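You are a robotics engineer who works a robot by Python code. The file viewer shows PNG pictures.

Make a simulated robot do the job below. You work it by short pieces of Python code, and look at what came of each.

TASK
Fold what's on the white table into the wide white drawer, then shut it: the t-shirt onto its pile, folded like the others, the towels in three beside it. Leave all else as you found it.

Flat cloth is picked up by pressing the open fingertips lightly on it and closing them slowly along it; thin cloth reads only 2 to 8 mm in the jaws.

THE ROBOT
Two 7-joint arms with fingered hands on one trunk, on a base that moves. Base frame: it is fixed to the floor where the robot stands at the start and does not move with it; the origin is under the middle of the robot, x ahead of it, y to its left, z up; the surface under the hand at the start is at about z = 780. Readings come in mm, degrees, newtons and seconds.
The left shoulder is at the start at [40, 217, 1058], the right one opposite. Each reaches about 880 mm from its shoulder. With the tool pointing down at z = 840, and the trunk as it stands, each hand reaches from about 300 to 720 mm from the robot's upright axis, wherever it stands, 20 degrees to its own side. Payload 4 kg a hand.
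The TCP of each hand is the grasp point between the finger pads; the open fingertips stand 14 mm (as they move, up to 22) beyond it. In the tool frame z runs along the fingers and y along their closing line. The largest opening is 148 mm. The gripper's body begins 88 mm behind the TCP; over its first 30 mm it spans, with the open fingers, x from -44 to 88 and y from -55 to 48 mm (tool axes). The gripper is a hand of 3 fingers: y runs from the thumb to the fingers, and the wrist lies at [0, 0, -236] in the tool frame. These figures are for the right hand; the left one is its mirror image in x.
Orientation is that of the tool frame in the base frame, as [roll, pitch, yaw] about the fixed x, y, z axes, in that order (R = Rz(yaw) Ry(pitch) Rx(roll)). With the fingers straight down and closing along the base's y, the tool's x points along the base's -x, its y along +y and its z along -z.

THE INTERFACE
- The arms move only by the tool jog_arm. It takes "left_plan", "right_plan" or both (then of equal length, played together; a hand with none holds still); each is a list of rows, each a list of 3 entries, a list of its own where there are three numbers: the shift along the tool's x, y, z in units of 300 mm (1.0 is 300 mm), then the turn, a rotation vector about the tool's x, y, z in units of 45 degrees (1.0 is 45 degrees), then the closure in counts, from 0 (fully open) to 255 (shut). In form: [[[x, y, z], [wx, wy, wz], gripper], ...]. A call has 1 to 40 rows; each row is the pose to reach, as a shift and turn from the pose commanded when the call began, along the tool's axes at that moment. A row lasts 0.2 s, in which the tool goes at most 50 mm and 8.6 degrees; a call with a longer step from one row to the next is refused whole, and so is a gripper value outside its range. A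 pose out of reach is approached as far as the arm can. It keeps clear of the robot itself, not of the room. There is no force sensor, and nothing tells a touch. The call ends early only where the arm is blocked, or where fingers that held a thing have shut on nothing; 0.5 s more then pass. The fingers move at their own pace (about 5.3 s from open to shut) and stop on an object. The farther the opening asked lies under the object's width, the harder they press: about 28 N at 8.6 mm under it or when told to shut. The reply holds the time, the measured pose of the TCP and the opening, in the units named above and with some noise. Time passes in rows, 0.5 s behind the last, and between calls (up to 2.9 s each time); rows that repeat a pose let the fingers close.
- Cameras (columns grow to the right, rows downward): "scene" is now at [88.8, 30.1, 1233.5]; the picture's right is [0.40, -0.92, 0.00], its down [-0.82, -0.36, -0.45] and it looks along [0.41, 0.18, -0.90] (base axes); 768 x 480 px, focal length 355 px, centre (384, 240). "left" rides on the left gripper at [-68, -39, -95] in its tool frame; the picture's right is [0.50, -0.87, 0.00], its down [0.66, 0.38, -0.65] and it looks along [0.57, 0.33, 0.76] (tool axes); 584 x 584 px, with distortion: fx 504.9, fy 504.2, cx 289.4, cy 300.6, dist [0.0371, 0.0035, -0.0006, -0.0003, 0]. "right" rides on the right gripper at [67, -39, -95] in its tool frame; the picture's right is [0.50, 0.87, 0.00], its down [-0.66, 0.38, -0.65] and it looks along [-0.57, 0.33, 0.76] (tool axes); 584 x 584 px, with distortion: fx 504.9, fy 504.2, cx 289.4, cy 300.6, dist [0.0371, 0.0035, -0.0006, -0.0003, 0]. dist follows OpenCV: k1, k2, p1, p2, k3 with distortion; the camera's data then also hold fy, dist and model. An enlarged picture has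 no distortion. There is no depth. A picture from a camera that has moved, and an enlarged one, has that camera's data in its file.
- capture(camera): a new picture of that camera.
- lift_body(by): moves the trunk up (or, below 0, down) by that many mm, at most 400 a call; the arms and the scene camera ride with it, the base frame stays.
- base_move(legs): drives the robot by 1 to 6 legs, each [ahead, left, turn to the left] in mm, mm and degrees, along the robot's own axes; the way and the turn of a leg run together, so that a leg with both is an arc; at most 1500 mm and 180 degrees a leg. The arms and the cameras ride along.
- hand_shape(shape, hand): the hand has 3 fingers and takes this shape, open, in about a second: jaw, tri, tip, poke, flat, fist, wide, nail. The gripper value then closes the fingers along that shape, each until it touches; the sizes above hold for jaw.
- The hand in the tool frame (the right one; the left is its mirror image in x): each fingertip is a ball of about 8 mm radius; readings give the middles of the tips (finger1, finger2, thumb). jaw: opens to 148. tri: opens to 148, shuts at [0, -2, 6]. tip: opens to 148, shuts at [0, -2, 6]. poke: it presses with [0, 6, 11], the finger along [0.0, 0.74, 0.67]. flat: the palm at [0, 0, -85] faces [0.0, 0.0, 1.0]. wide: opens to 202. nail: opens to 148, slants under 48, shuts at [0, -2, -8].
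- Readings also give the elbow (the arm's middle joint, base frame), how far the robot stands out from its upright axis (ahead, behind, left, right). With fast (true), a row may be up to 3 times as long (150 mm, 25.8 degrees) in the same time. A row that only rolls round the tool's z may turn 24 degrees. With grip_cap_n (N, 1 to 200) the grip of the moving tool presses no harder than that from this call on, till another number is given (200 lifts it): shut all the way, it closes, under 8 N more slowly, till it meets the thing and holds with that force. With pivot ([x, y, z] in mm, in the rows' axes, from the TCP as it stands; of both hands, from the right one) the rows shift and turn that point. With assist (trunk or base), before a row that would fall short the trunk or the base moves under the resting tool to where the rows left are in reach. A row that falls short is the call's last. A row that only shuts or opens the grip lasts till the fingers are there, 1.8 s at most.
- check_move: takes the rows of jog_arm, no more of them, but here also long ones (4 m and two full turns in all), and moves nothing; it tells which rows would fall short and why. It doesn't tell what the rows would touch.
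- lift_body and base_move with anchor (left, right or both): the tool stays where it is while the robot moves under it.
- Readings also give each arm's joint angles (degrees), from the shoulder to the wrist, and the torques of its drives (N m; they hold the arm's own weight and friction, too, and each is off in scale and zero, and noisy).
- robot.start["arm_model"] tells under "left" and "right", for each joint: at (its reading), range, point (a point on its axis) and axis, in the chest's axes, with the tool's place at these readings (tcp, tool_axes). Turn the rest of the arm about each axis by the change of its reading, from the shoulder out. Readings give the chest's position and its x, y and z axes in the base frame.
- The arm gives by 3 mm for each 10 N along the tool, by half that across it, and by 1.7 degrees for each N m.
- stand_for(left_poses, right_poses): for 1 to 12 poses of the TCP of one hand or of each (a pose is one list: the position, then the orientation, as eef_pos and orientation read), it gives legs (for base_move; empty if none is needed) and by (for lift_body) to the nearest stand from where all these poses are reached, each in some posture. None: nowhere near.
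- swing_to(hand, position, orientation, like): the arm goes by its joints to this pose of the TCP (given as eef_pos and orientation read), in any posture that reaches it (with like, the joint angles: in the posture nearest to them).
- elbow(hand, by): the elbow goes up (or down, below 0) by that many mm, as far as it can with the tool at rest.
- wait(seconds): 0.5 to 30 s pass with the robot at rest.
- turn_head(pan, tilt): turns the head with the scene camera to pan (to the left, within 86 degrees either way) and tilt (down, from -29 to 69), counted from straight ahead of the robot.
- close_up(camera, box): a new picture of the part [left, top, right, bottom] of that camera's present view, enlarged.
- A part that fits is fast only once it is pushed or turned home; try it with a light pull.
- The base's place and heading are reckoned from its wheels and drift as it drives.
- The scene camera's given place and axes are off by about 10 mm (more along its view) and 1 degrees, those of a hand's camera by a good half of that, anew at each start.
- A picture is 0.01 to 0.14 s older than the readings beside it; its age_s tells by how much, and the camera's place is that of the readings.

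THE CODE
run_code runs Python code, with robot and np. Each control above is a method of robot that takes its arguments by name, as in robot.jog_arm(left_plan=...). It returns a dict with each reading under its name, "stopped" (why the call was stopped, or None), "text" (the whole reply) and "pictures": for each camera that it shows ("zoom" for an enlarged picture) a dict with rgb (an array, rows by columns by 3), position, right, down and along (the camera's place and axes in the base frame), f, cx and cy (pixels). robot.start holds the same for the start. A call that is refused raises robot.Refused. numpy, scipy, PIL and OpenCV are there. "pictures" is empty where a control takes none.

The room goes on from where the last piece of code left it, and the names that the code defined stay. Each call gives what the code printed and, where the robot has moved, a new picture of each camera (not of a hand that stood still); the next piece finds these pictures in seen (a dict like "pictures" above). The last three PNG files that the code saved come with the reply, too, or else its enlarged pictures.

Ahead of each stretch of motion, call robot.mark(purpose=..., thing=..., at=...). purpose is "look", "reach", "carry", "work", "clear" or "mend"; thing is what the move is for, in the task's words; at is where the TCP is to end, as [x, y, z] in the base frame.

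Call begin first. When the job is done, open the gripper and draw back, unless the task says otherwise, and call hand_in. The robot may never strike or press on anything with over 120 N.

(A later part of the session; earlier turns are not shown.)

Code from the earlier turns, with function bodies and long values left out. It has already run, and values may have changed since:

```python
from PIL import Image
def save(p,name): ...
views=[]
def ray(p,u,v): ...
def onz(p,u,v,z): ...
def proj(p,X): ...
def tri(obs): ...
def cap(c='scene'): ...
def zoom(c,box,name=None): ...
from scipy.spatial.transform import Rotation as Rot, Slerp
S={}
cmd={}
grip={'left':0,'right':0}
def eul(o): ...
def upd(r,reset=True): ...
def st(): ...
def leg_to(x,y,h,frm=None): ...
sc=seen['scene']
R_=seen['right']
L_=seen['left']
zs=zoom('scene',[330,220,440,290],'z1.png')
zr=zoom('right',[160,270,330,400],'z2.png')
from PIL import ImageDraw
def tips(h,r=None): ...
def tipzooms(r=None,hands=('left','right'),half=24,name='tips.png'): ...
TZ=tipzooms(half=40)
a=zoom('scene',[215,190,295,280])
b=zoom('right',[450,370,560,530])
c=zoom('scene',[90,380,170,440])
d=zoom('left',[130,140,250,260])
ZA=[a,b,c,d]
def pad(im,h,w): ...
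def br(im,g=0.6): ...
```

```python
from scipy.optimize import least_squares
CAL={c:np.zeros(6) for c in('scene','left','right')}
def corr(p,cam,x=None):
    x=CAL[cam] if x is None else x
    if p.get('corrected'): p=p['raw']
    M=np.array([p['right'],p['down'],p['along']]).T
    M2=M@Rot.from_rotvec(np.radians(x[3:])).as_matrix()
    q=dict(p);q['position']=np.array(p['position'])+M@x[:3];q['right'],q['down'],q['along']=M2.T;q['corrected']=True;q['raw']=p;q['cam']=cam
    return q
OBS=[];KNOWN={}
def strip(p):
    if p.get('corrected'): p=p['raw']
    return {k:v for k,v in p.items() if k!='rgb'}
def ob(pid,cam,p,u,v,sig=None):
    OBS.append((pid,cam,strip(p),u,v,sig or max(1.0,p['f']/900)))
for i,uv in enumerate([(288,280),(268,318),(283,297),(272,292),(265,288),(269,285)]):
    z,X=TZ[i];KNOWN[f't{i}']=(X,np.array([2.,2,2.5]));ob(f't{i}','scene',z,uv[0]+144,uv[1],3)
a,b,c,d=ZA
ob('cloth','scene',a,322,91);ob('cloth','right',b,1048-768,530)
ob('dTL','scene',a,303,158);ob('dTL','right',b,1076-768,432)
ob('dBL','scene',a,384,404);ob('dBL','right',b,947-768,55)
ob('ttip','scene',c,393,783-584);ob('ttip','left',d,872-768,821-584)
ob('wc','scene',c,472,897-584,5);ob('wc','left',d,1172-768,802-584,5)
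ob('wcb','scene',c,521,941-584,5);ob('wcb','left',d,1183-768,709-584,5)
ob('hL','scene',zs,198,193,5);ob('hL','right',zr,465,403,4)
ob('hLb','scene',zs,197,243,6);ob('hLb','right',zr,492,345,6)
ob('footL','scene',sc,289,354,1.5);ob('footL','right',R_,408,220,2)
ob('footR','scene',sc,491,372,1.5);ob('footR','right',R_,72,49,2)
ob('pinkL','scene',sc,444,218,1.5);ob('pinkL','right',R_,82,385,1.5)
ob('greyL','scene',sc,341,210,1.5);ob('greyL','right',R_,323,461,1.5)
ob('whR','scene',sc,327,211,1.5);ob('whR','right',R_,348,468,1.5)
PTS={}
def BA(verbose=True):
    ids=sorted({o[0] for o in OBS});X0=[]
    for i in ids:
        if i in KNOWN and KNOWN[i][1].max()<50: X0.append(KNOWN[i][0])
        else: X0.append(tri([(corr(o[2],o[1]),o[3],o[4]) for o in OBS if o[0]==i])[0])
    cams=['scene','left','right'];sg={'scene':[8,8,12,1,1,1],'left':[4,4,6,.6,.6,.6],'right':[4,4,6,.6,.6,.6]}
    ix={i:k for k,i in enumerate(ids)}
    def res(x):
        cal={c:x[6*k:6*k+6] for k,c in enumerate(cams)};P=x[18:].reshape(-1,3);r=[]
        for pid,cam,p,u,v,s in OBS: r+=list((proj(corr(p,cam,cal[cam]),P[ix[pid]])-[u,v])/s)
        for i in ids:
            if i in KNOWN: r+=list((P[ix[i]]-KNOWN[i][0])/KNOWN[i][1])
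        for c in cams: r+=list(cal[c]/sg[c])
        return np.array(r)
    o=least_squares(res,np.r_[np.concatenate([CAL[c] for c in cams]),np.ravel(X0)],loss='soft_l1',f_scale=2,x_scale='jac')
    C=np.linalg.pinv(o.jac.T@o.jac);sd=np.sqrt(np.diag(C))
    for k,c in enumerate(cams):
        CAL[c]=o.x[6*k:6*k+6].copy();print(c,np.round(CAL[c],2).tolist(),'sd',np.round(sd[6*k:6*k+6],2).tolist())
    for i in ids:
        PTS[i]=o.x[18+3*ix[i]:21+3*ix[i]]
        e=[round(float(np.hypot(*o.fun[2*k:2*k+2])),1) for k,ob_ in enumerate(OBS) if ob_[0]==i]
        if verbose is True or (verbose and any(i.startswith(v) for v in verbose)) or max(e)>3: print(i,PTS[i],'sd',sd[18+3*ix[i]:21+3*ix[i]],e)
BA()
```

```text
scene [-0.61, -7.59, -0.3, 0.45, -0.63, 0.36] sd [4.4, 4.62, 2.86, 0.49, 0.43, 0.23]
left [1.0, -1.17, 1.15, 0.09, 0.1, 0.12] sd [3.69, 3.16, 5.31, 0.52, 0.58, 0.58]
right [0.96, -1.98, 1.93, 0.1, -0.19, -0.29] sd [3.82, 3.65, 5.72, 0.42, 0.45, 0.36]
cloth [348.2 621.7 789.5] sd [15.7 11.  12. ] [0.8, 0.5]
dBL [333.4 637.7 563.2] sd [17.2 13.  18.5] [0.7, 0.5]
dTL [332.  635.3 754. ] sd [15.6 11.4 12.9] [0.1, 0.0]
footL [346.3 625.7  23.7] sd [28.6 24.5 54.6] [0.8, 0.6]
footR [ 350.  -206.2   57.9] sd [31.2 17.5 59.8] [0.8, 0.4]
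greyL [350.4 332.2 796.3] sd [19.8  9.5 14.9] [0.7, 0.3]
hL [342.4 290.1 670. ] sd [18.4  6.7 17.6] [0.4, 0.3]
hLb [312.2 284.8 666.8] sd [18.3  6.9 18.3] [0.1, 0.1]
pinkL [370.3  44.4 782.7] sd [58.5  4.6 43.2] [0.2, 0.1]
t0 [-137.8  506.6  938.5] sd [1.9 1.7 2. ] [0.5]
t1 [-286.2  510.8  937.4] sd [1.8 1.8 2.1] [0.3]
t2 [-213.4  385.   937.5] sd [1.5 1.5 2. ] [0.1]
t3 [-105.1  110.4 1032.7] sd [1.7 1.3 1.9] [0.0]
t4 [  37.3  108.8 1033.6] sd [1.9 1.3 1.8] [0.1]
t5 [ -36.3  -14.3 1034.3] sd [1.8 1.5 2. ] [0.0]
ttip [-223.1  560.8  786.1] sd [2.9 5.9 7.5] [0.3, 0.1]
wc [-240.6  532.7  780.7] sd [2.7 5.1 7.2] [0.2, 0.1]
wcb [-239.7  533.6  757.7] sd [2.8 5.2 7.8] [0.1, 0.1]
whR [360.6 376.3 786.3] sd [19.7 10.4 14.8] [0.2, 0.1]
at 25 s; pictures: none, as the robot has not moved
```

```python
AM=robot.start['arm_model']
def fk_chest(h,q,allp=False):
    m=AM[h];R=np.eye(3);t=np.zeros(3);P=[];A=[]
    for i in range(7):
        a=np.array(m['axis'][i]);a=a/np.linalg.norm(a);p=np.array(m['point'][i])
        P.append(R@p+t);A.append(R@a)
        Ri=Rot.from_rotvec(a*np.radians(q[i]-m['at'][i])).as_matrix()
        t=t+R@(p-Ri@p);R=R@Ri
    tcp=R@np.array(m['tcp'])+t;T=R@np.array(m['tool_axes']).T
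    return (tcp,T,np.array(P),np.array(A)) if allp else (tcp,T)
def chest(stand=None):
    if stand is None: return np.array(S['chest position']),np.array(S['chest axes']).T
    x,y,hd,z=stand;Rz=Rot.from_euler('z',hd,degrees=True).as_matrix()
    return np.array([x,y,z])+Rz@np.array([4,2,0]),Rz
def fk(h,q,stand=None):
    c,C=chest(stand);tcp,T,P,A=fk_chest(h,q,True);return c+C@tcp,C@T,c+P@C.T
def ik(h,p,R,q0,stand=None,it=60):
    c,C=chest(stand);pc=C.T@(np.array(p)-c);Rc=C.T@R.as_matrix();q=np.array(q0,float);rg=np.array(AM[h]['range'])
    for k in range(it):
        tcp,T,P,A=fk_chest(h,q,True)
        e=np.r_[(pc-tcp)/300,Rot.from_matrix(Rc@T.T).as_rotvec()]
        if np.linalg.norm(e)<1e-3:break
        J=np.vstack([np.cross(A,tcp-P).T/300,A.T])
        w=np.clip(np.minimum(q-rg[:,0],rg[:,1]-q)/20,0.05,1);W=np.diag(w)
        dq=W@J.T@np.linalg.solve(J@W@J.T+1e-3*np.eye(6),e);dq*=min(1,0.2/np.abs(dq).max())
        q=np.clip(q+np.degrees(dq),rg[:,0],rg[:,1])
    return q,np.linalg.norm(e[:3])*300,np.degrees(np.linalg.norm(e[3:]))
def RY(ydir,zdir=(0,0,-1)):
    z=np.array(zdir,float);z/=np.linalg.norm(z);y=np.array(ydir,float);y=y-z*(y@z);y/=np.linalg.norm(y)
    return Rot.from_matrix(np.array([np.cross(y,z),y,z]).T)
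def Rd(yaw,tilt=0,tdir=0):
    # fingers down, tool y toward azimuth yaw; fingertips leaned by tilt toward azimuth tdir
    R=RY([np.cos(np.radians(yaw)),np.sin(np.radians(yaw)),0]);a=np.radians(tdir)
    return Rot.from_rotvec(np.radians(tilt)*np.array([np.sin(a),-np.cos(a),0]))*R
def G(w): return int(np.clip(round(255*(1-w/148)),0,255))
def seg_n(a,b,v,w): return max(1,int(np.ceil(max(np.linalg.norm(b[0]-a[0])/v,np.degrees((a[1].inv()*b[1]).magnitude())/w)-1e-6)))
def interp(a,b,n):
    sl=Slerp([0,1],Rot.concatenate([a[1],b[1]]))
    return [(a[0]+(b[0]-a[0])*s,sl(s),a[2]+(b[2]-a[2])*s) for s in np.arange(1,n+1)/n]
def W(p=None,R=None,g=None,v=45,w=8,n=None,gnow=True): return dict(p=p,R=R,g=g,v=v,w=w,n=n,gnow=gnow)
def build(L=None,Rr=None,start=None):
    plans={h:pl for h,pl in(('left',L),('right',Rr)) if pl};out={h:[] for h in plans}
    cur={h:(start[h] if start else (*cmd[h],grip[h])) for h in plans}
    for k in range(max(len(p) for p in plans.values())):
        nx={};n=1
        for h,pl in plans.items():
            w=pl[k] if k<len(pl) and pl[k] is not None else W()
            c=cur[h];nx[h]=(c[0] if w['p'] is None else np.array(w['p'],float),c[1] if w['R'] is None else w['R'],c[2] if w['g'] is None else w['g'],w['gnow'])
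            n=max(n,seg_n(c,nx[h],w['v'],w['w']),w['n'] or 1)
        for h in plans:
            c=cur[h]
            if nx[h][3]: c=(c[0],c[1],nx[h][2])
            out[h]+=interp(c,nx[h],n);cur[h]=nx[h][:3]
    return out
def torows(h,poses):
    p0,R0=cmd[h]
    return [[(R0.inv().apply(p-p0)/300).tolist(),(np.degrees((R0.inv()*R).as_rotvec())/45).tolist(),int(round(g))] for p,R,g in poses]
def play(P,**kw):
    n=len(next(iter(P.values())));r=None
    k=int(np.ceil(n/40));sz=int(np.ceil(n/k))
    for i in range(0,n,sz):
        r=robot.jog_arm(**{h+'_plan':torows(h,ps[i:i+sz]) for h,ps in P.items()},**kw)
        upd(r,reset=False)
        for h,ps in P.items():
            e=ps[i:i+sz][-1];cmd[h]=(e[0],e[1]);grip[h]=int(round(e[2]))
            d=np.array(r[h+'_eef_pos'])-e[0];da=np.degrees((eul(r[h+'_orientation'])*e[1].inv()).magnitude())
            print(f"{h}: at {np.array(r[h+'_eef_pos'])} err {d} {da:.1f}deg width {r[h+'_width']} q {np.round(r[h+'_joint angles']).tolist()}")
        if r.get('stopped'):
            print(r['text'][:600]);upd(r);return r
    return r
def go(L=None,R=None,**kw): return play(build(L,R),**kw)
def sim(P,stand=None,q0=None,every=5):
    for h,ps in P.items():
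        q=np.array(q0[h] if q0 else S[h+'_joint angles']);rg=np.array(AM[h]['range']);worst=0;mm=999
        for i,(p,R,g) in enumerate(ps):
            q,ep,er=ik(h,p,R,q,stand);worst=max(worst,ep);m=np.minimum(q-rg[:,0],rg[:,1]-q).min();mm=min(mm,m)
            if every and(i%every==0 or i==len(ps)-1): print(h,i,p,np.round(q).astype(int).tolist(),'err',round(ep),round(er),'elbow',fk(h,q,stand)[2][3].round())
        print(h,'worst',round(worst,1),'min margin',round(mm))
def chk(P):
    n=len(next(iter(P.values())));idx=sorted(set(np.linspace(0,n-1,min(n,40)).round().astype(int)))
    r=robot.check_move(**{h+'_plan':torows(h,[ps[i] for i in idx]) for h,ps in P.items()});print(r['text'][:900]);return r
for h in('left','right'): print(fk(h,S[h+'_joint angles'])[0],S[h+'_eef_pos'])
Rh=Rd(0,60,0);print(Rh.as_matrix(),Rh.as_euler('xyz',degrees=True))
stand=(-380,20,0,1057)
for h in('left','right'):
  for Rg in (Rd(0,60,0),Rd(180,60,0)):
    c,C=chest();c2,C2=chest(stand)
    p0=c2+C2@C.T@(cmd[h][0]-c)
    P=build(*([[W([240,210,710],Rg),W([312,210,667]),W([-40,210,667])],None][::1 if h=='left' else -1]),start={h:(p0,cmd[h][1],0)})
    sim(P,stand,every=6)
```

```text
[-215.8  466.3  946.3] [-212.5, 467.8, 943.2]
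[ -38.2   66.3 1042.4] [-34.4, 68.3, 1039.7]
[[ 0.   0.5  0.9]
 [ 1.   0.   0. ]
 [ 0.   0.9 -0.5]] [120.   0.  90.]
left 0 [ -7.7 391.9 837.5] [74, 74, -68, 127, -136, 121, -87] err 0 0 elbow [-214.  580. 1035.]
left 6 [116.1 301.  773.7] [97, 49, -120, 128, -164, 94, -73] err 0 0 elbow [ -82.  496. 1078.]
left 12 [240. 210. 710.] [101, 12, -147, 110, -164, 76, -48] err 63 29 elbow [  19.  295. 1103.]
left 18 [136. 210. 667.] [100, -9, -147, 129, -164, 96, -28] err 149 31 elbow [  16.  161. 1097.]
left 22 [-40. 210. 667.] [86, -23, -147, 144, -164, 127, -6] err 100 41 elbow [ -13.   79. 1012.]
left worst 190.0 min margin 0
left 0 [ -9.2 393.  838.3] [70, 77, -64, 125, -128, 114, -76] err 0 0 elbow [-234.  586. 1035.]
left 6 [105.8 308.5 779.1] [49, 67, -56, 124, -143, 78, -16] err 0 0 elbow [-202.  562.  962.]
left 12 [220.8 224.1 719.9] [102, 21, -147, 115, -164, 73, 120] err 69 31 elbow [   3.  354. 1109.]
left 18 [180. 210. 667.] [99, 1, -147, 119, -164, 88, 142] err 109 33 elbow [  25.  228. 1089.]
left 23 [-40. 210. 667.] [86, -23, -147, 144, -164, 128, 172] err 100 40 elbow [ -13.   79. 1011.]
left worst 190.0 min margin 0
right 0 [161.1  25.2 926.6] [101, 11, -88, 78, -118, 111, 129] err 0 0 elbow [  17. -234. 1129.]
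right 6 [200.6 117.6 818.3] [70, 5, -72, 92, -164, 105, 172] err 30 11 elbow [   9. -198.  945.]
right 12 [240. 210. 710.] [24, -10, -47, 106, -164, 81, 172] err 269 71 elbow [-174. -112.  742.]
right 18 [136. 210. 667.] [42, -16, -86, 71, 14, -104, 120] err 0 0 elbow [-109.  -66.  805.]
right 22 [-40. 210. 667.] [20, -16, -91, 91, 6, -130, 127] err 0 0 elbow [-222.  -64.  737.]
right worst 803.2 min margin 0
right 0 [160.7  24.1 927.9] [104, 6, -94, 75, -118, 114, 115] err 0 0 elbow [  15. -208. 1148.]
right 6 [197.3 109.9 827.3] [99, -12, -110, 73, -136, 99, 106] err 0 0 elbow [   9.  -96. 1104.]
right 12 [233.9 195.7 726.8] [82, -23, -126, 60, -164, 84, 96] err 15 1 elbow [-19. -31. 998.]
right 18 [180. 210. 667.] [79, -23, -141, 65, -164, 85, 108] err 95 10 elbow [-21. -36. 974.]
right 23 [-40. 210. 667.] [80, -23, -143, 100, -164, 130, 118] err 230 34 elbow [-20. -37. 979.]
right worst 230.4 min margin 0
at 25 s; pictures: none, as the robot has not moved
```

```python
def margin(h,q):
    rg=np.array(AM[h]['range']);return np.minimum(q-rg[:,0],rg[:,1]-q).min()
def ikc(h,p,R,q0,stand=None,qref=None,wt=0.0):
    # IK that also pushes away from joint limits
    c,C=chest(stand);pc=C.T@(np.array(p)-c);Rc=C.T@R.as_matrix();q=np.array(q0,float);rg=np.array(AM[h]['range'])
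    for k in range(80):
        tcp,T,P,A=fk_chest(h,q,True)
        e=np.r_[(pc-tcp)/300,Rot.from_matrix(Rc@T.T).as_rotvec()]
        J=np.vstack([np.cross(A,tcp-P).T/300,A.T]);Jp=J.T@np.linalg.inv(J@J.T+1e-4*np.eye(6))
        g=np.clip(1-(q-rg[:,0])/40,0,2)**2-np.clip(1-(rg[:,1]-q)/40,0,2)**2
        dq=Jp@e+(np.eye(7)-Jp@J)@g*(0.15 if k<30 else 0)
        if k>3 and np.abs(dq).max()<1e-3:break
        dq*=min(1,0.25/np.abs(dq).max());q=np.clip(q+np.degrees(dq),rg[:,0],rg[:,1])
    return q,np.linalg.norm(e[:3])*300,np.degrees(np.linalg.norm(e[3:]))
def track(h,poses,q0,stand=None,verbose=0):
    q=np.array(q0,float);worst=0;mm=999;Q=[]
    for i,ps in enumerate(poses):
        q,ep,er=ikc(h,ps[0],ps[1],q,stand);worst=max(worst,ep,er*3);mm=min(mm,margin(h,q));Q.append(q)
        if verbose and(i%verbose==0 or i==len(poses)-1): print(' ',h,i,ps[0],np.round(q).astype(int).tolist(),round(ep),'elbow',fk(h,q,stand)[2][3].round())
    return round(worst),round(mm),Q
for stand in [(-400,-20,0,1057),(-400,-20,0,930),(-400,60,0,930),(-400,60,0,1000)]:
  for tilt in(50,65):
    for yaw in(0,180):
        h='left';Rg=Rd(yaw,tilt,0)
        c,C=chest();c2,C2=chest(stand);p0=c2+C2@C.T@(cmd[h][0]-c)
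        P=build([W([240,210,710],Rg,v=90,w=16),W([312,210,667],v=90),W([-20,210,667],v=90)],start={h:(p0,cmd[h][1],0)})
        w,m,Q=track(h,P[h],S[h+'_joint angles'],stand)
        print(stand,tilt,yaw,w,m,np.round(Q[-5]).tolist(),np.round(Q[-1]).tolist())
```

```text
(-400, -20, 0, 1057) 50 0 165 0 [81.0, 29.0, -124.0, 76.0, -164.0, 43.0, -87.0] [96.0, -23.0, -147.0, 144.0, -164.0, 109.0, -1.0]
(-400, -20, 0, 1057) 50 180 163 0 [81.0, 29.0, -124.0, 76.0, -164.0, 43.0, 93.0] [95.0, -23.0, -147.0, 144.0, -164.0, 111.0, 172.0]
(-400, -20, 0, 1057) 65 0 209 0 [90.0, 12.0, -147.0, 83.0, -164.0, 61.0, -39.0] [87.0, -23.0, -147.0, 144.0, -164.0, 126.0, 1.0]
(-400, -20, 0, 1057) 65 180 209 0 [90.0, 12.0, -147.0, 83.0, -164.0, 61.0, 141.0] [87.0, -23.0, -147.0, 144.0, -164.0, 128.0, 172.0]
(-400, -20, 0, 930) 50 0 149 0 [94.0, 36.0, -118.0, 89.0, -158.0, 52.0, -106.0] [118.0, -23.0, -147.0, 144.0, -164.0, 104.0, 8.0]
(-400, -20, 0, 930) 50 180 133 0 [93.0, 36.0, -118.0, 89.0, -158.0, 52.0, 74.0] [116.0, -21.0, -147.0, 144.0, -164.0, 108.0, 172.0]
(-400, -20, 0, 930) 65 0 153 0 [105.0, 22.0, -147.0, 98.0, -164.0, 60.0, -54.0] [105.0, -23.0, -147.0, 144.0, -164.0, 126.0, 8.0]
(-400, -20, 0, 930) 65 180 150 0 [105.0, 22.0, -147.0, 98.0, -164.0, 60.0, 126.0] [103.0, -23.0, -147.0, 144.0, -164.0, 130.0, 172.0]
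(-400, 60, 0, 930) 50 0 79 0 [97.0, 24.0, -124.0, 88.0, -158.0, 57.0, -97.0] [118.0, -23.0, -147.0, 144.0, -164.0, 103.0, -7.0]
(-400, 60, 0, 930) 50 180 77 0 [96.0, 24.0, -123.0, 88.0, -158.0, 57.0, 83.0] [118.0, -23.0, -147.0, 144.0, -164.0, 103.0, 172.0]
(-400, 60, 0, 930) 65 0 116 0 [105.0, 10.0, -147.0, 94.0, -164.0, 63.0, -51.0] [106.0, -23.0, -147.0, 144.0, -164.0, 127.0, -6.0]
(-400, 60, 0, 930) 65 180 111 0 [105.0, 10.0, -147.0, 94.0, -164.0, 63.0, 129.0] [106.0, -23.0, -147.0, 144.0, -164.0, 127.0, 172.0]
(-400, 60, 0, 1000) 50 0 77 0 [90.0, 20.0, -129.0, 82.0, -164.0, 52.0, -86.0] [104.0, -23.0, -147.0, 144.0, -164.0, 108.0, -10.0]
(-400, 60, 0, 1000) 50 180 77 0 [90.0, 20.0, -129.0, 82.0, -164.0, 52.0, 94.0] [104.0, -23.0, -147.0, 144.0, -164.0, 108.0, 169.0]
(-400, 60, 0, 1000) 65 0 147 0 [96.0, 6.0, -147.0, 87.0, -164.0, 64.0, -46.0] [95.0, -23.0, -147.0, 144.0, -164.0, 128.0, -9.0]
(-400, 60, 0, 1000) 65 180 147 0 [96.0, 6.0, -147.0, 87.0, -164.0, 64.0, 134.0] [95.0, -23.0, -147.0, 144.0, -164.0, 128.0, 171.0]
at 25 s; pictures: none, as the robot has not moved
```

```python
import itertools,time
t0=time.time()
for stand in [(-520,0,0,860),(-500,60,0,900),(-480,130,0,900),(-470,0,0,960)]:
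  for tilt in(50,):
        h='left';Rg=Rd(0,tilt,0)
        c,C=chest();c2,C2=chest(stand);p0=c2+C2@C.T@(cmd[h][0]-c)
        P=build([W([240,210,710],Rg,v=90,w=16),W([312,210,667],v=90),W([-20,210,667],v=90)],start={h:(p0,cmd[h][1],0)})
        w,m,Q=track(h,P[h],S[h+'_joint angles'],stand)
        print(stand,tilt,w,m,np.round(Q[-5]).tolist(),np.round(Q[-1]).tolist())
        rng=np.random.default_rng(0);rg=np.array(AM[h]['range']);sol=[]
        for k in range(14):
            q,ep,er=ikc(h,[-20,210,667],Rg,rng.uniform(rg[:,0],rg[:,1])*0.7,stand)
            if ep<2 and er<1:
                w,m,Q=track(h,P[h][::-1][:6],q,stand);sol.append((m,w,np.round(q).tolist(),np.round(Q[-2]).tolist()))
        for s in sorted(sol,reverse=True)[:3]:print('    ',s)
print(time.time()-t0)
```

```text
(-520, 0, 0, 860) 50 52 0 [93.0, 19.0, -112.0, 48.0, -120.0, 42.0, -143.0] [123.0, 35.0, -146.0, 142.0, -164.0, 82.0, -76.0]
     (3, 0, [96.0, 51.0, -109.0, 141.0, 62.0, -99.0, 130.0], [91.0, 19.0, -104.0, 48.0, 78.0, -45.0, 58.0])
     (3, 0, [48.0, 43.0, -47.0, 141.0, 74.0, -130.0, 111.0], [72.0, 15.0, -47.0, 48.0, 50.0, -67.0, 43.0])
     (3, 0, [33.0, 25.0, -22.0, 141.0, 80.0, -152.0, 100.0], [70.0, 13.0, -41.0, 48.0, 46.0, -69.0, 41.0])
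(-500, 60, 0, 900) 50 48 0 [92.0, 15.0, -115.0, 54.0, -133.0, 44.0, -125.0] [120.0, 12.0, -147.0, 143.0, -164.0, 90.0, -54.0]
     (2, 0, [91.0, 37.0, -114.0, 142.0, 63.0, -113.0, 150.0], [85.0, 17.0, -99.0, 54.0, 64.0, -51.0, 73.0])
     (2, 0, [52.0, 37.0, -66.0, 142.0, 69.0, -137.0, 128.0], [73.0, 15.0, -68.0, 54.0, 52.0, -64.0, 62.0])
     (2, 0, [35.0, 26.0, -43.0, 142.0, 128.0, 148.0, 172.0], [60.0, -14.0, 18.0, 54.0, 141.0, 71.0, 154.0])
(-480, 130, 0, 900) 50 21 0 [93.0, 9.0, -118.0, 58.0, -137.0, 49.0, -116.0] [123.0, -7.0, -147.0, 140.0, -164.0, 87.0, -39.0]
     (4, 0, [101.0, 16.0, -123.0, 140.0, 73.0, -117.0, 172.0], [81.0, 11.0, -90.0, 58.0, 58.0, -63.0, 80.0])
     (4, 0, [76.0, 25.0, -96.0, 140.0, 82.0, -143.0, 162.0], [80.0, 11.0, -86.0, 58.0, 56.0, -65.0, 79.0])
     (4, 0, [25.0, 2.0, -38.0, 140.0, 90.0, 164.0, 135.0], [56.0, -19.0, 8.0, 58.0, 138.0, 75.0, 163.0])
(-470, 0, 0, 960) 50 81 0 [88.0, 24.0, -119.0, 64.0, -145.0, 39.0, -111.0] [112.0, 10.0, -147.0, 144.0, -164.0, 99.0, -45.0]
     (0, 0, [83.0, 48.0, -122.0, 144.0, 42.0, -107.0, 145.0], [85.0, 25.0, -111.0, 64.0, 55.0, -42.0, 84.0])
     (0, 0, [46.0, 52.0, -75.0, 144.0, 45.0, -113.0, 118.0], [69.0, 26.0, -75.0, 64.0, 49.0, -57.0, 67.0])
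     (0, 0, [9.0, 25.0, -22.0, 144.0, 142.0, 120.0, 172.0], [50.0, -11.0, 21.0, 64.0, 148.0, 71.0, 145.0])
1.7854924201965332
at 25 s; pictures: none, as the robot has not moved
```

```python
for stand in [(-420,60,0,960),(-440,90,0,930),(-420,90,0,1000)]:
  for tilt in(40,48):
        h='left';Rg=Rd(0,tilt,0)
        c,C=chest();c2,C2=chest(stand);p0=c2+C2@C.T@(cmd[h][0]-c)
        P=build([W([240,210,730],Rg,v=90,w=16),W([312,210,667],v=90),W([100,210,667],v=40)],start={h:(p0,cmd[h][1],0)})
        w,m,Q=track(h,P[h],S[h+'_joint angles'],stand)
        print(stand,tilt,w,m,np.round(Q[-7]).tolist(),np.round(Q[-3]).tolist(),np.round(Q[-1]).tolist())
scc=corr(sc,'scene')
for n,uv,z in[('foot1',(499,364),0),('foot2',(652,478),0),('foot3',(655,376),0),('pan',(633,188),950),('pan',(633,188),1000),('hub',(715,255),800)]: print(n,onz(scc,*uv,z))
```

```text
(-420, 60, 0, 960) 40 16 0 [92.0, 21.0, -117.0, 72.0, -137.0, 53.0, -119.0] [98.0, 30.0, -124.0, 111.0, -160.0, 71.0, -96.0] [108.0, 23.0, -141.0, 126.0, -164.0, 74.0, -73.0]
(-420, 60, 0, 960) 48 49 0 [92.0, 22.0, -123.0, 78.0, -153.0, 51.0, -101.0] [109.0, 17.0, -147.0, 115.0, -164.0, 67.0, -62.0] [111.0, 14.0, -147.0, 130.0, -164.0, 82.0, -56.0]
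(-440, 90, 0, 930) 40 0 2 [93.0, 16.0, -114.0, 66.0, -131.0, 55.0, -126.0] [102.0, 25.0, -124.0, 107.0, -153.0, 70.0, -97.0] [104.0, 26.0, -127.0, 122.0, -162.0, 80.0, -88.0]
(-440, 90, 0, 930) 48 26 0 [94.0, 17.0, -122.0, 73.0, -145.0, 51.0, -106.0] [107.0, 19.0, -138.0, 111.0, -164.0, 68.0, -76.0] [115.0, 11.0, -147.0, 126.0, -164.0, 75.0, -57.0]
(-420, 90, 0, 1000) 40 19 0 [88.0, 16.0, -119.0, 67.0, -138.0, 50.0, -115.0] [94.0, 24.0, -127.0, 106.0, -164.0, 71.0, -89.0] [106.0, 12.0, -147.0, 121.0, -164.0, 71.0, -59.0]
(-420, 90, 0, 1000) 48 48 0 [88.0, 16.0, -125.0, 73.0, -156.0, 50.0, -95.0] [104.0, 10.0, -147.0, 110.0, -164.0, 68.0, -57.0] [106.0, 5.0, -147.0, 125.0, -164.0, 82.0, -49.0]
foot1 [ 427.2 -262.1    0. ]
foot2 [  63.8 -715.6    0. ]
foot3 [ 450.  -887.7    0. ]
pan [ 298.3 -354.   950. ]
pan [ 210.2 -299.9 1000. ]
hub [ 270.  -586.2  800. ]
at 25 s; pictures: none, as the robot has not moved
```

```python
robot.mark(purpose="reach",thing="handle of the wide white drawer",at=[215,210,745])
upd(robot.base_move(legs=[leg_to(-440,90,0)]))
x,y,hd=S['robot x, y, heading'];print(x,y,hd)
Rg=Rd(0,40,0)
P=build([W([x+640,210,960],Rg,g=G(55))],[W([x+340,y-340,1010],Rd(0))])
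sim(P);chk(P)
```

```text
-434.2 86.0 0.2
left 0 [-61.8 455.  944.9] [76, 73, -67, 126, -135, 124, -88] err 0 0 elbow [-262.  646. 1133.]
left 5 [ 49.7 352.9 951.2] [85, 51, -80, 122, -152, 122, -104] err 0 0 elbow [-142.  570. 1137.]
left 10 [161.2 250.8 957.5] [88, 35, -88, 109, -158, 104, -123] err 0 0 elbow [ -80.  492. 1144.]
left 12 [205.8 210.  960. ] [87, 30, -89, 101, -159, 94, -133] err 0 0 elbow [ -65.  463. 1140.]
left worst 0.0 min margin 5
right 0 [  84.8   53.  1038. ] [104, 15, -90, 83, -116, 117, 126] err 0 0 elbow [ -44. -192. 1243.]
right 5 [  10.2  -74.9 1026.3] [101, 38, -84, 111, -120, 122, 163] err 0 0 elbow [ -94. -330. 1215.]
right 10 [ -64.4 -202.8 1014.7] [79, 58, -55, 127, -142, 151, 172] err 0 0 elbow [-182. -426. 1132.]
right 12 [ -94.2 -254.  1010. ] [68, 67, -42, 130, -148, 159, 172] err 0 0 elbow [-236. -456. 1115.]
right worst 0.0 min margin 0
every row is in reach
left fingertips at the last pose, as now bent (base frame): [[241.0, 138.0, 983.0], [241.0, 280.0, 983.0], [146.0, 209.0, 904.0]]
right fingertips at the last pose, as now bent (base frame): [[-54.0, -184.0, 1004.0], [-54.0, -326.0, 1004.0], [-177.0, -255.0, 1004.0]]
at 28 s; pictures: scene, right, left
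```

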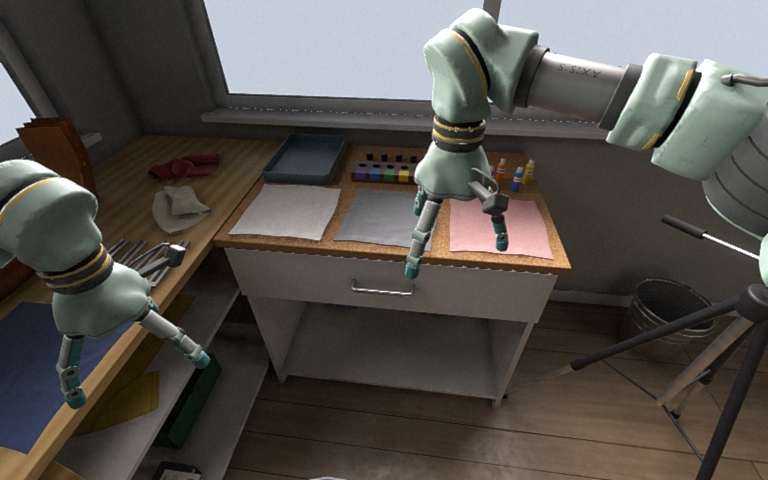

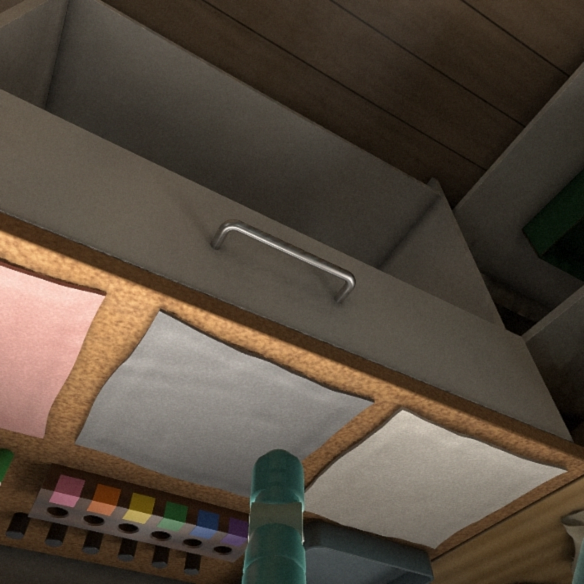

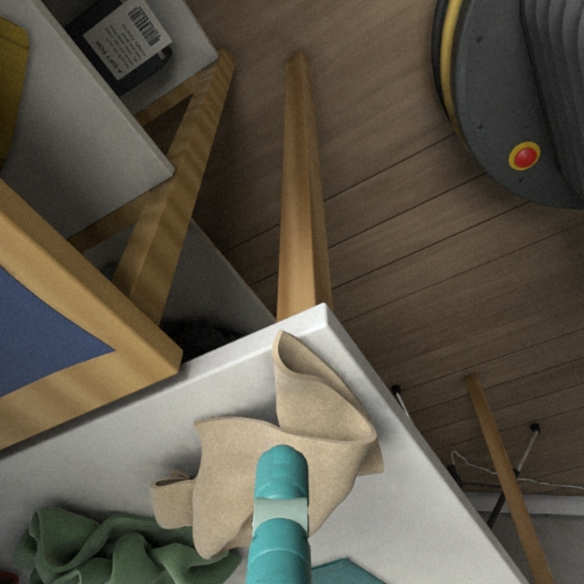

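```python
sc2=seen['scene'];R2=seen['right']
zs2=zoom('scene',[340,262,430,312]);zr2=zoom('right',[195,190,375,340])
robot.mark(purpose="reach",thing="handle of the wide white drawer",at=[206,210,733])
go([W([x+640,210,960],Rg,g=G(55))],[W([x+340,y-340,1010])])
L3=cap('left')
upd(robot.lift_body(by=-225))
L4=cap('left');st()
X=np.array([312,210,667.])
def zoomat(c,X,half,p=None):
    p=p or cap(c);u,v=proj(corr(p,c),X);hw=half*(1.6 if c=='scene' else 1);Wd=p['rgb'].shape[1];H=p['rgb'].shape[0]
    u=np.clip(u,hw,Wd-hw);v=np.clip(v,half,H-half)
    return zoom(c,[int(u-hw),int(v-half),int(u+hw),int(v+half)])
def mosaic(ims,name,cols=2,g=1):
    ims=[br(i['rgb'] if isinstance(i,dict) else i,g) for i in ims];h=max(i.shape[0] for i in ims);w=max(i.shape[1] for i in ims)
    ims=[pad(i,h,w) for i in ims]
    while len(ims)%cols: ims.append(np.zeros_like(ims[0]))
    Image.fromarray(np.vstack([np.hstack(ims[i:i+cols]) for i in range(0,len(ims),cols)])).save(name);print('cell',w,h)
mosaic([zs2,zr2,L3,L4],'m.png',g=0.7)
```

```text
left: at [205.3 209.  961.2] err [-0.5 -1.   1.2] 0.2deg width 55.9 q [93.0, 30.0, -96.0, 103.0, -154.0, 88.0, -127.0]
right: at [ -94.7 -256.2 1010.2] err [-0.5 -2.2  0.2] 0.1deg width 148.0 q [111.0, 74.0, -94.0, 130.0, -117.0, 122.0, 105.0]
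t 35.1 | left_eef_pos [204.8, 209.0, 737.1] | left_orientation [140.1, -0.1, 89.9] | left_width 55.9
left_joint angles [92.9, 30.3, -96.0, 102.5, -154.1, 88.8, -127.0] | left_elbow [-65.0, 464.0, 944.0]
right_eef_pos [-95.1, -255.6, 786.4] | right_orientation [-180.0, -0.1, 180.0] | right_width 148.0
right_joint angles [110.2, 73.6, -92.9, 130.2, -117.4, 122.5, 105.3] | right_elbow [-269.0, -470.0, 974.0]
robot x, y, heading [-434.2, 86.0, 0.2]
trunk travel left (down, up) [-101.0, 405.0]
head pan, tilt [7.9, 40.1]
cell 768 584
at 35 s; pictures: scene, right, left, m.png
```

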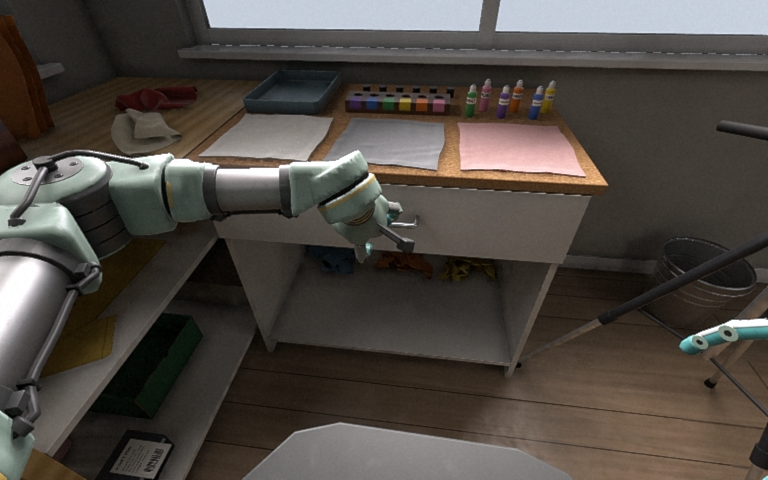

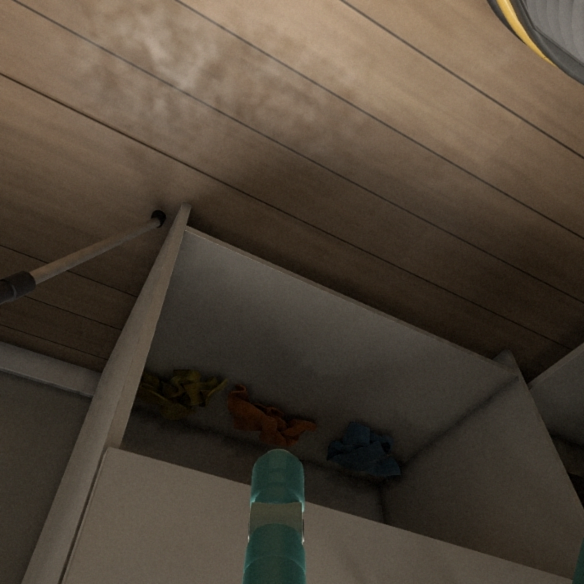

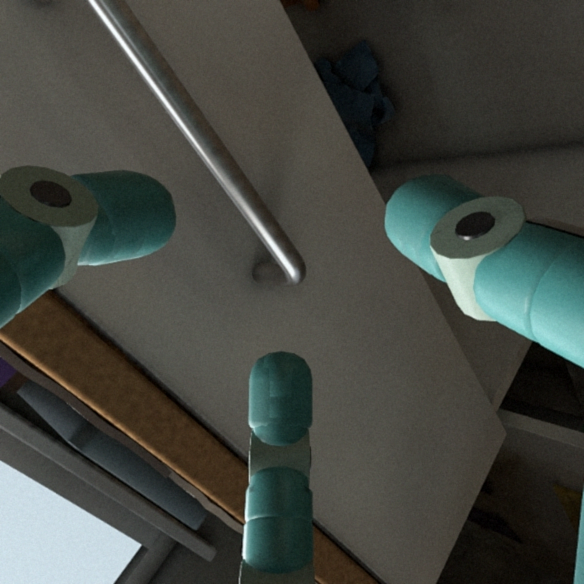

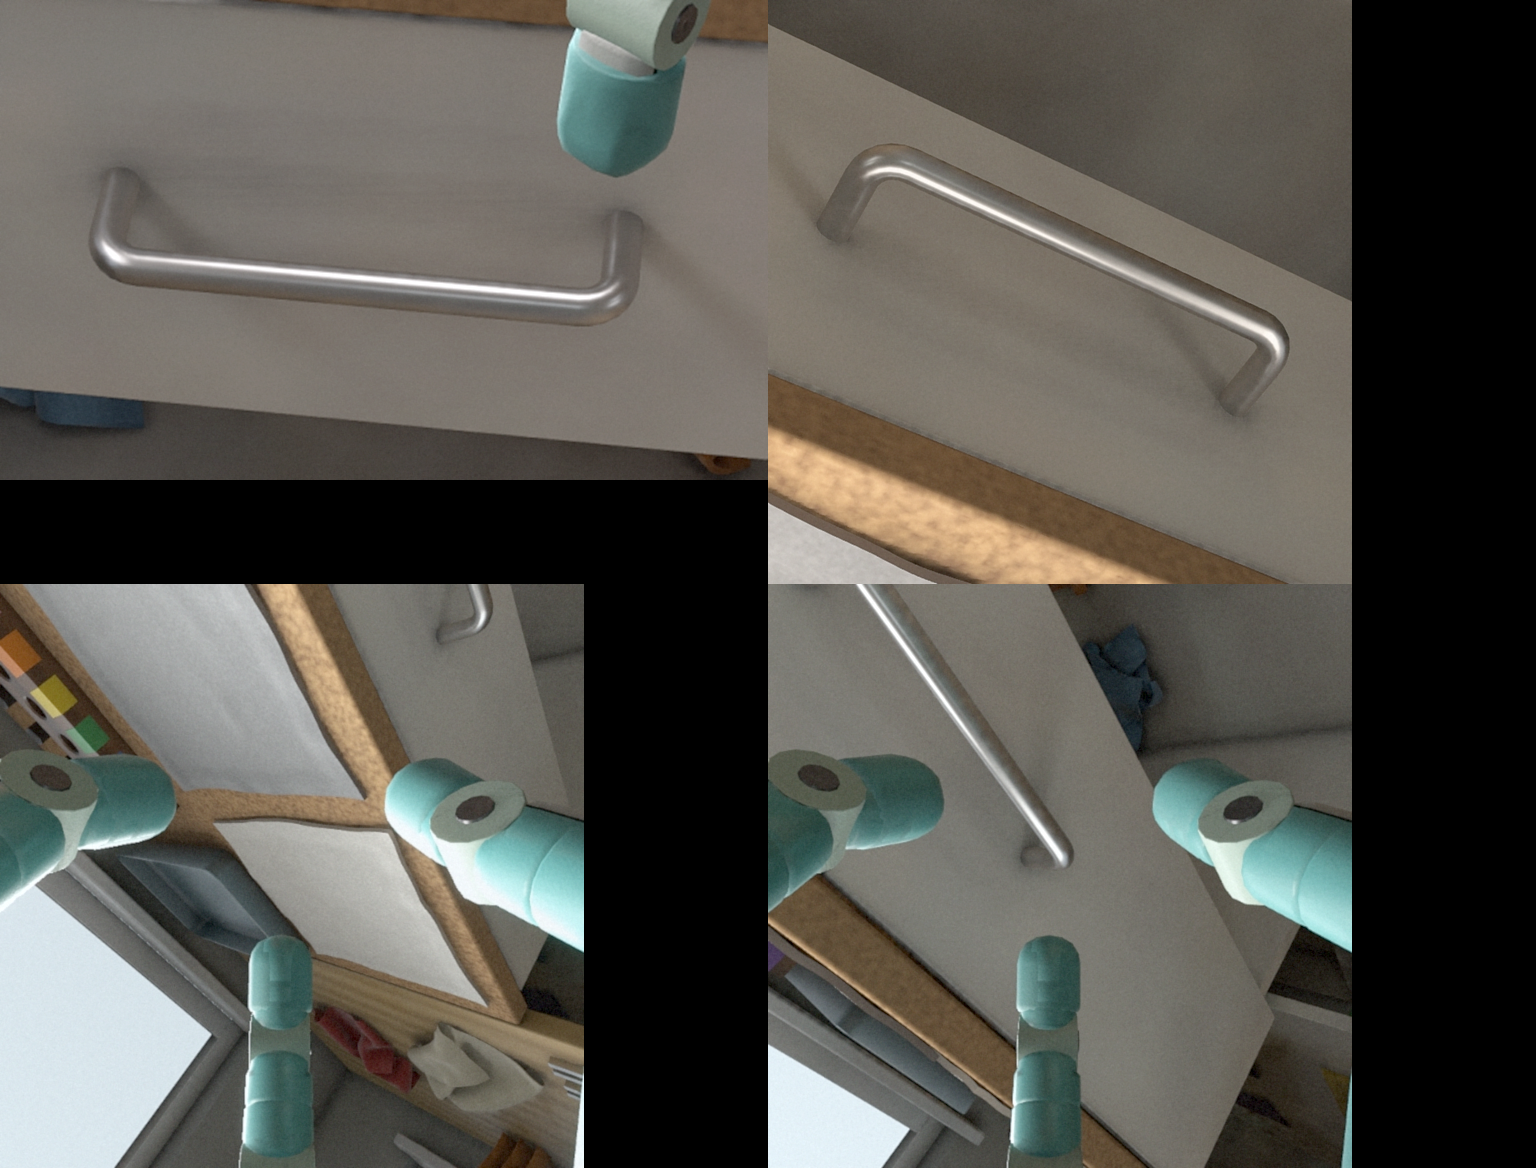

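```python
sc3=seen['scene'];R3=seen['right']
def obs(pid,*L):
    for it in L: ob(pid,*it)
obs('b_hL',('scene',zs2,122,180,5),('right',zr2,468,403,3),('left',L3,444,50,2),('left',L4,266,271,2))
obs('b_hR',('scene',zs2,626,222,5),('right',zr2,67,229,3))
obs('b_bL',('scene',zs2,112,260,5),('right',zr2,503,338,4),('left',L3,481,36,3),('left',L4,295,271,3))
obs('b_bR',('scene',zs2,615,301,5),('right',zr2,119,163,4))
obs('b_greyL',('left',L3,364,213,1.5),('scene',sc2,335,239),('right',R2,374,401))
obs('b_whR',('left',L3,393,244,1.5),('scene',sc2,320,240),('right',R2,402,409),('scene',sc3,307,161))
obs('b_whL',('left',L3,490,421,1.5),('scene',sc2,228,233),('right',R2,568,468),('scene',sc3,199,155))
obs('b_whB',('left',L3,216,239,1.5),('scene',sc2,342,188),('scene',sc3,334,118))
obs('b_dBL',('left',L4,506,433,1.5),('scene',sc2,243,295),('right',R2,523,337),('scene',sc3,219,238))
obs('b_dBR',('scene',sc2,536,321),('scene',sc3,565,264),('right',R3,107,446))
obs('b_pinkL',('scene',sc2,449,252),('scene',sc3,460,170),('right',R2,106,294))
obs('b_greyR',('scene',sc2,431,252),('scene',sc3,437,170),('right',R2,160,310))
# left fingertips as seen by the left camera
for i,uv in enumerate([(143,213),(417,212),(281,381)]):
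    T=tips('left');pr=[proj(corr(L4,'left'),t) for t in T];j=int(np.argmin([np.hypot(*(q-uv)) for q in pr]));print(j,pr[j],uv)
BA(verbose=['b_'])
```

```text
0 [143.3 211.1] (143, 213)
2 [421.9 214. ] (417, 212)
1 [285.1 370.1] (281, 381)
scene [-1.97, -9.09, -0.2, 0.3, -0.52, 0.27] sd [3.24, 2.63, 2.38, 0.24, 0.31, 0.16]
left [1.28, -1.97, 0.47, 0.34, -0.15, -0.5] sd [2.2, 2.59, 3.33, 0.38, 0.37, 0.27]
right [2.67, -3.53, 1.5, 0.22, -0.31, -0.04] sd [2.9, 2.73, 3.02, 0.3, 0.29, 0.28]
b_bL [309.1 283.5 670. ] sd [3.9 2.8 3.4] [1.1, 0.8, 0.8, 1.1]
b_bR [306.4 129.2 677.2] sd [7.1 2.6 8.8] [0.8, 0.7]
b_dBL [332.7 634.9 564.7] sd [4.7 5.1 4.1] [1.2, 0.3, 0.7, 0.8]
b_dBR [ 354.8 -224.   559. ] sd [5.4 3.  4.3] [2.5, 2.2, 0.1]
b_greyL [356.8 333.  794. ] sd [6.7 4.9 5.6] [0.2, 0.9, 0.5]
b_greyR [357.2  91.8 783.8] sd [6.  2.2 5.2] [1.0, 0.2, 0.3]
b_hL [339.9 287.9 670. ] sd [3.7 2.7 2.8] [0.5, 0.4, 0.5, 0.2]
b_hR [343.3 127.5 671.1] sd [7.4 2.7 8.9] [0.2, 0.1]
b_pinkL [365.9  43.9 781.4] sd [6.6 2.3 5.7] [0.9, 0.6, 0.4]
b_whB [602.1 376.1 789.4] sd [15.2  6.5  7.1] [0.7, 1.4, 1.0]
b_whL [345.8 616.  790.2] sd [5.4 5.5 3.8] [0.4, 1.7, 1.1, 0.7]
b_whR [358.1 373.7 785.4] sd [5.2 3.7 3.9] [2.1, 0.8, 1.3, 0.7]
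at 35 s; pictures: none, as the robot has not moved
```

```python
B=np.array([308,207,669.]);az=1.4
Rg=Rd(az,40,az);Mg=Rg.as_matrix()
Tg=B+5.5*Mg[:,1]+4*Mg[:,2]
robot.mark(purpose="reach",thing="handle of the wide white drawer",at=Tg.tolist())
go([W(Tg-35*Mg[:,2],Rg,g=G(46),v=35)])
L5=cap('left')
def overlay(p,cam,pts=(),lines=(),name=None,g=1,lab=True):
    pc=corr(p,cam);im=Image.fromarray(br(p['rgb'],g)).copy();d=ImageDraw.Draw(im)
    for i,X in enumerate(pts):
        u,v=proj(pc,X);d.ellipse([u-3,v-3,u+3,v+3],outline=(255,0,0))
        if lab:d.text((u+4,v-4),str(i),fill=(255,255,0))
    for ln in lines:
        ln=np.array(ln,float);pp=np.vstack([np.linspace(ln[i],ln[i+1],8) for i in range(len(ln)-1)])
        d.line([tuple(proj(pc,X)) for X in pp],fill=(255,0,255))
    if name: im.save(name)
    return np.array(im)
bd=np.array([-np.sin(np.radians(az)),np.cos(np.radians(az)),0])
mosaic([overlay(L5,'left',[B],[[B-80*bd,B+80*bd]],g=.7),overlay(L4,'left',[B],[[B-80*bd,B+80*bd]],g=.7)],'m.png')
```

```text
left: at [292.5 207.  695.6] err [ 0.2  0.4 -0.7] 0.1deg width 44.0 q [87.0, 22.0, -94.0, 77.0, -150.0, 76.0, -134.0]
cell 584 584
at 36 s; pictures: scene, left, m.png
```

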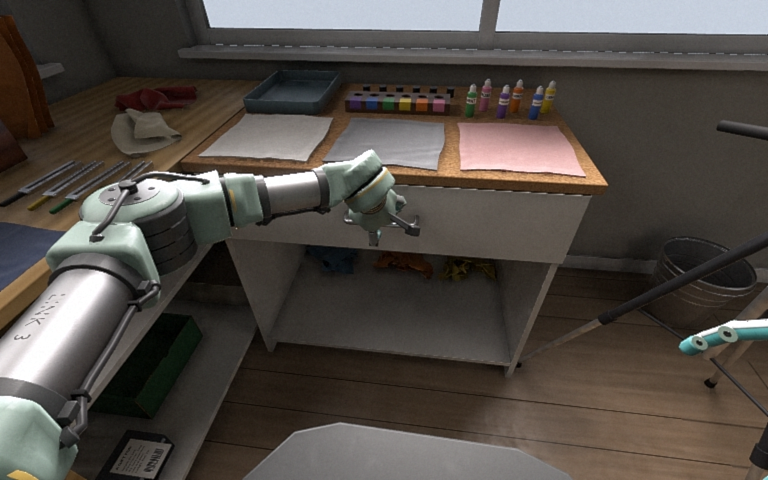

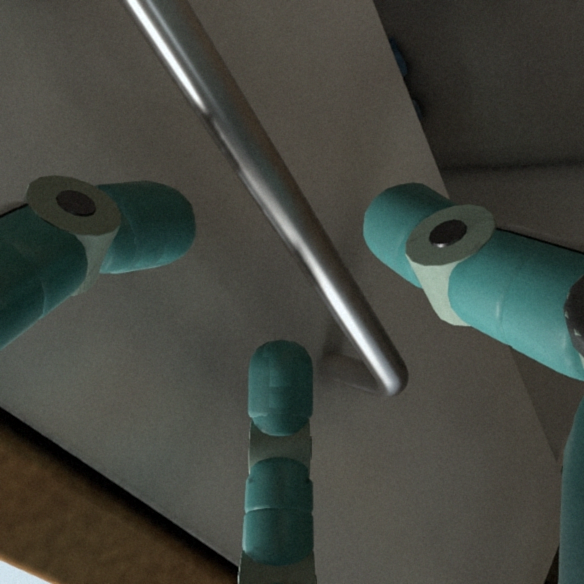

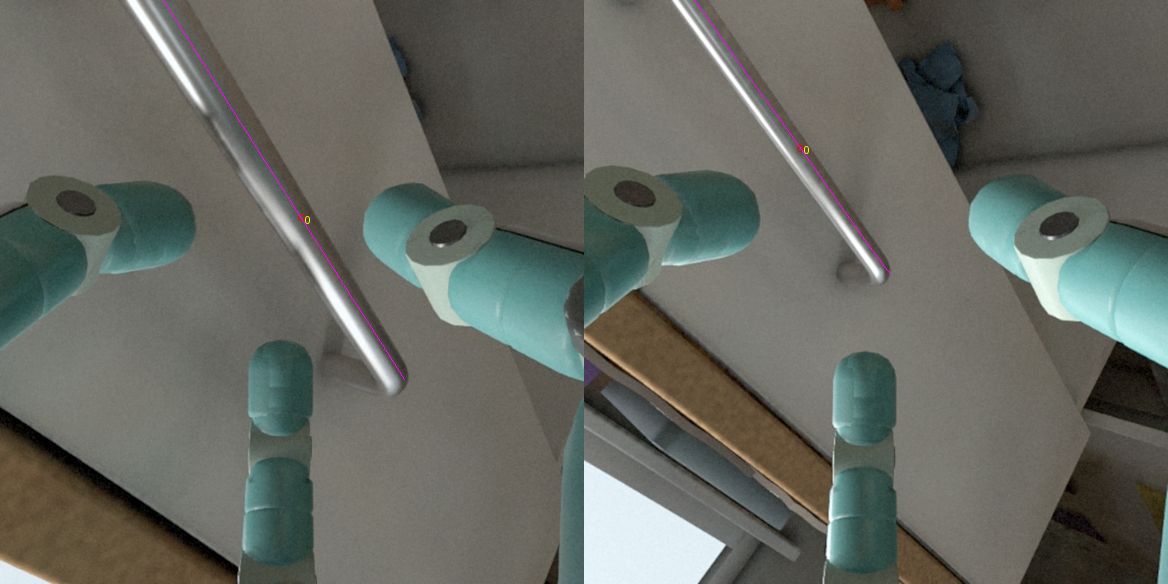

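```python
B=np.array([308.5,207,670.5]);Tg=B+5.2*Mg[:,1]+4*Mg[:,2]
nrm=np.array([np.cos(np.radians(az)),np.sin(np.radians(az)),0])
go([W(Tg,v=18),W(g=255)])
print(S['left_fingertips'],S['left_joint torques'])
robot.mark(purpose="work",thing="wide white drawer (pull open)",at=(Tg-150*nrm).tolist())
go([W(Tg-12*nrm,v=6),W(Tg-150*nrm,v=18)])
print(S['left_fingertips'],S['left_joint torques'])
```

```text
left: at [316.4 207.5 666.7] err [ 1.3  0.3 -4.1] 0.2deg width 3.7 q [84.0, 19.0, -94.0, 68.0, -148.0, 70.0, -136.0]
[[-4.9, 1.5, 4.7], [5.6, 1.3, 3.9], [0.3, -9.2, 5.1]] [16.76, -0.59, 6.19, 1.16, -0.85, -0.27, 0.03]
left: at [168.9 204.5 666.3] err [ 3.8  1.  -4.5] 0.2deg width 3.3 q [90.0, 30.0, -104.0, 109.0, -163.0, 88.0, -113.0]
[[-4.9, 1.5, 4.7], [5.2, 2.8, 3.5], [0.5, -7.8, 3.8]] [14.04, -1.57, 6.94, 4.11, 0.03, -0.02, 0.0]
at 42 s; pictures: scene, left
```

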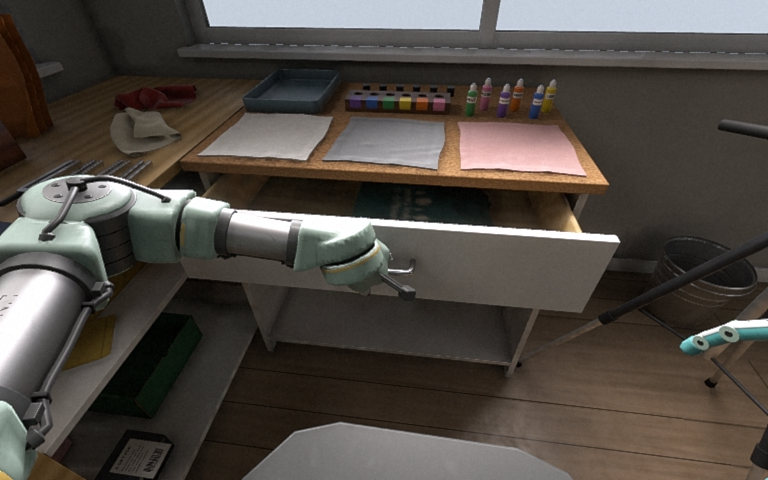

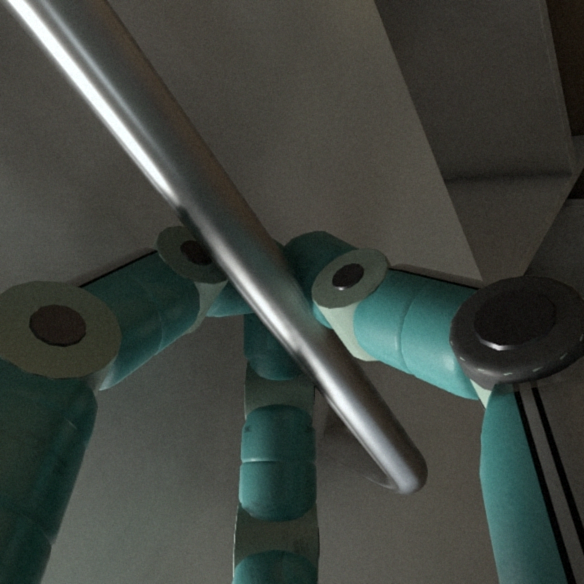

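```python
s=corr(seen['scene'],'scene')
for uv in[(608,185),(545,86),(345,84)]:print(onz(s,*uv,780))
s=corr(sc2,'scene')
for uv in[(571,268),(527,152)]:print(onz(s,*uv,780))
zoom('scene',[330,170,520,240],'z1.png')
upd(robot.base_move(legs=[[-170,0,0]],anchor='left'));st();print(S['left_joint torques'])
```

```text
[ 342.8 -236.9  780. ]
[ 960.2 -238.4  780. ]
[911.8 416.3 780. ]
[ 346.5 -239.5  780. ]
[ 955.5 -234.7  780. ]
t 45.9 | left_eef_pos [163.6, 205.1, 666.3] | left_orientation [140.2, -0.1, 91.6] | left_width 3.3
left_joint angles [85.3, 15.1, -96.8, 59.5, -141.9, 65.4, -138.4] | left_elbow [-208.0, 372.0, 895.0]
right_eef_pos [-267.1, -255.4, 785.3] | right_orientation [-180.0, -0.1, 180.0] | right_width 148.0
right_joint angles [110.4, 73.7, -92.8, 130.4, -117.4, 122.7, 105.3] | right_elbow [-442.0, -470.0, 973.0]
robot x, y, heading [-605.4, 87.4, -0.1]
trunk travel left (down, up) [-99.0, 407.0]
head pan, tilt [7.9, 40.1]
[17.73, -1.36, 6.18, 0.52, -0.62, -0.43, -0.01]
at 46 s; pictures: scene, right, left, z1.png
```

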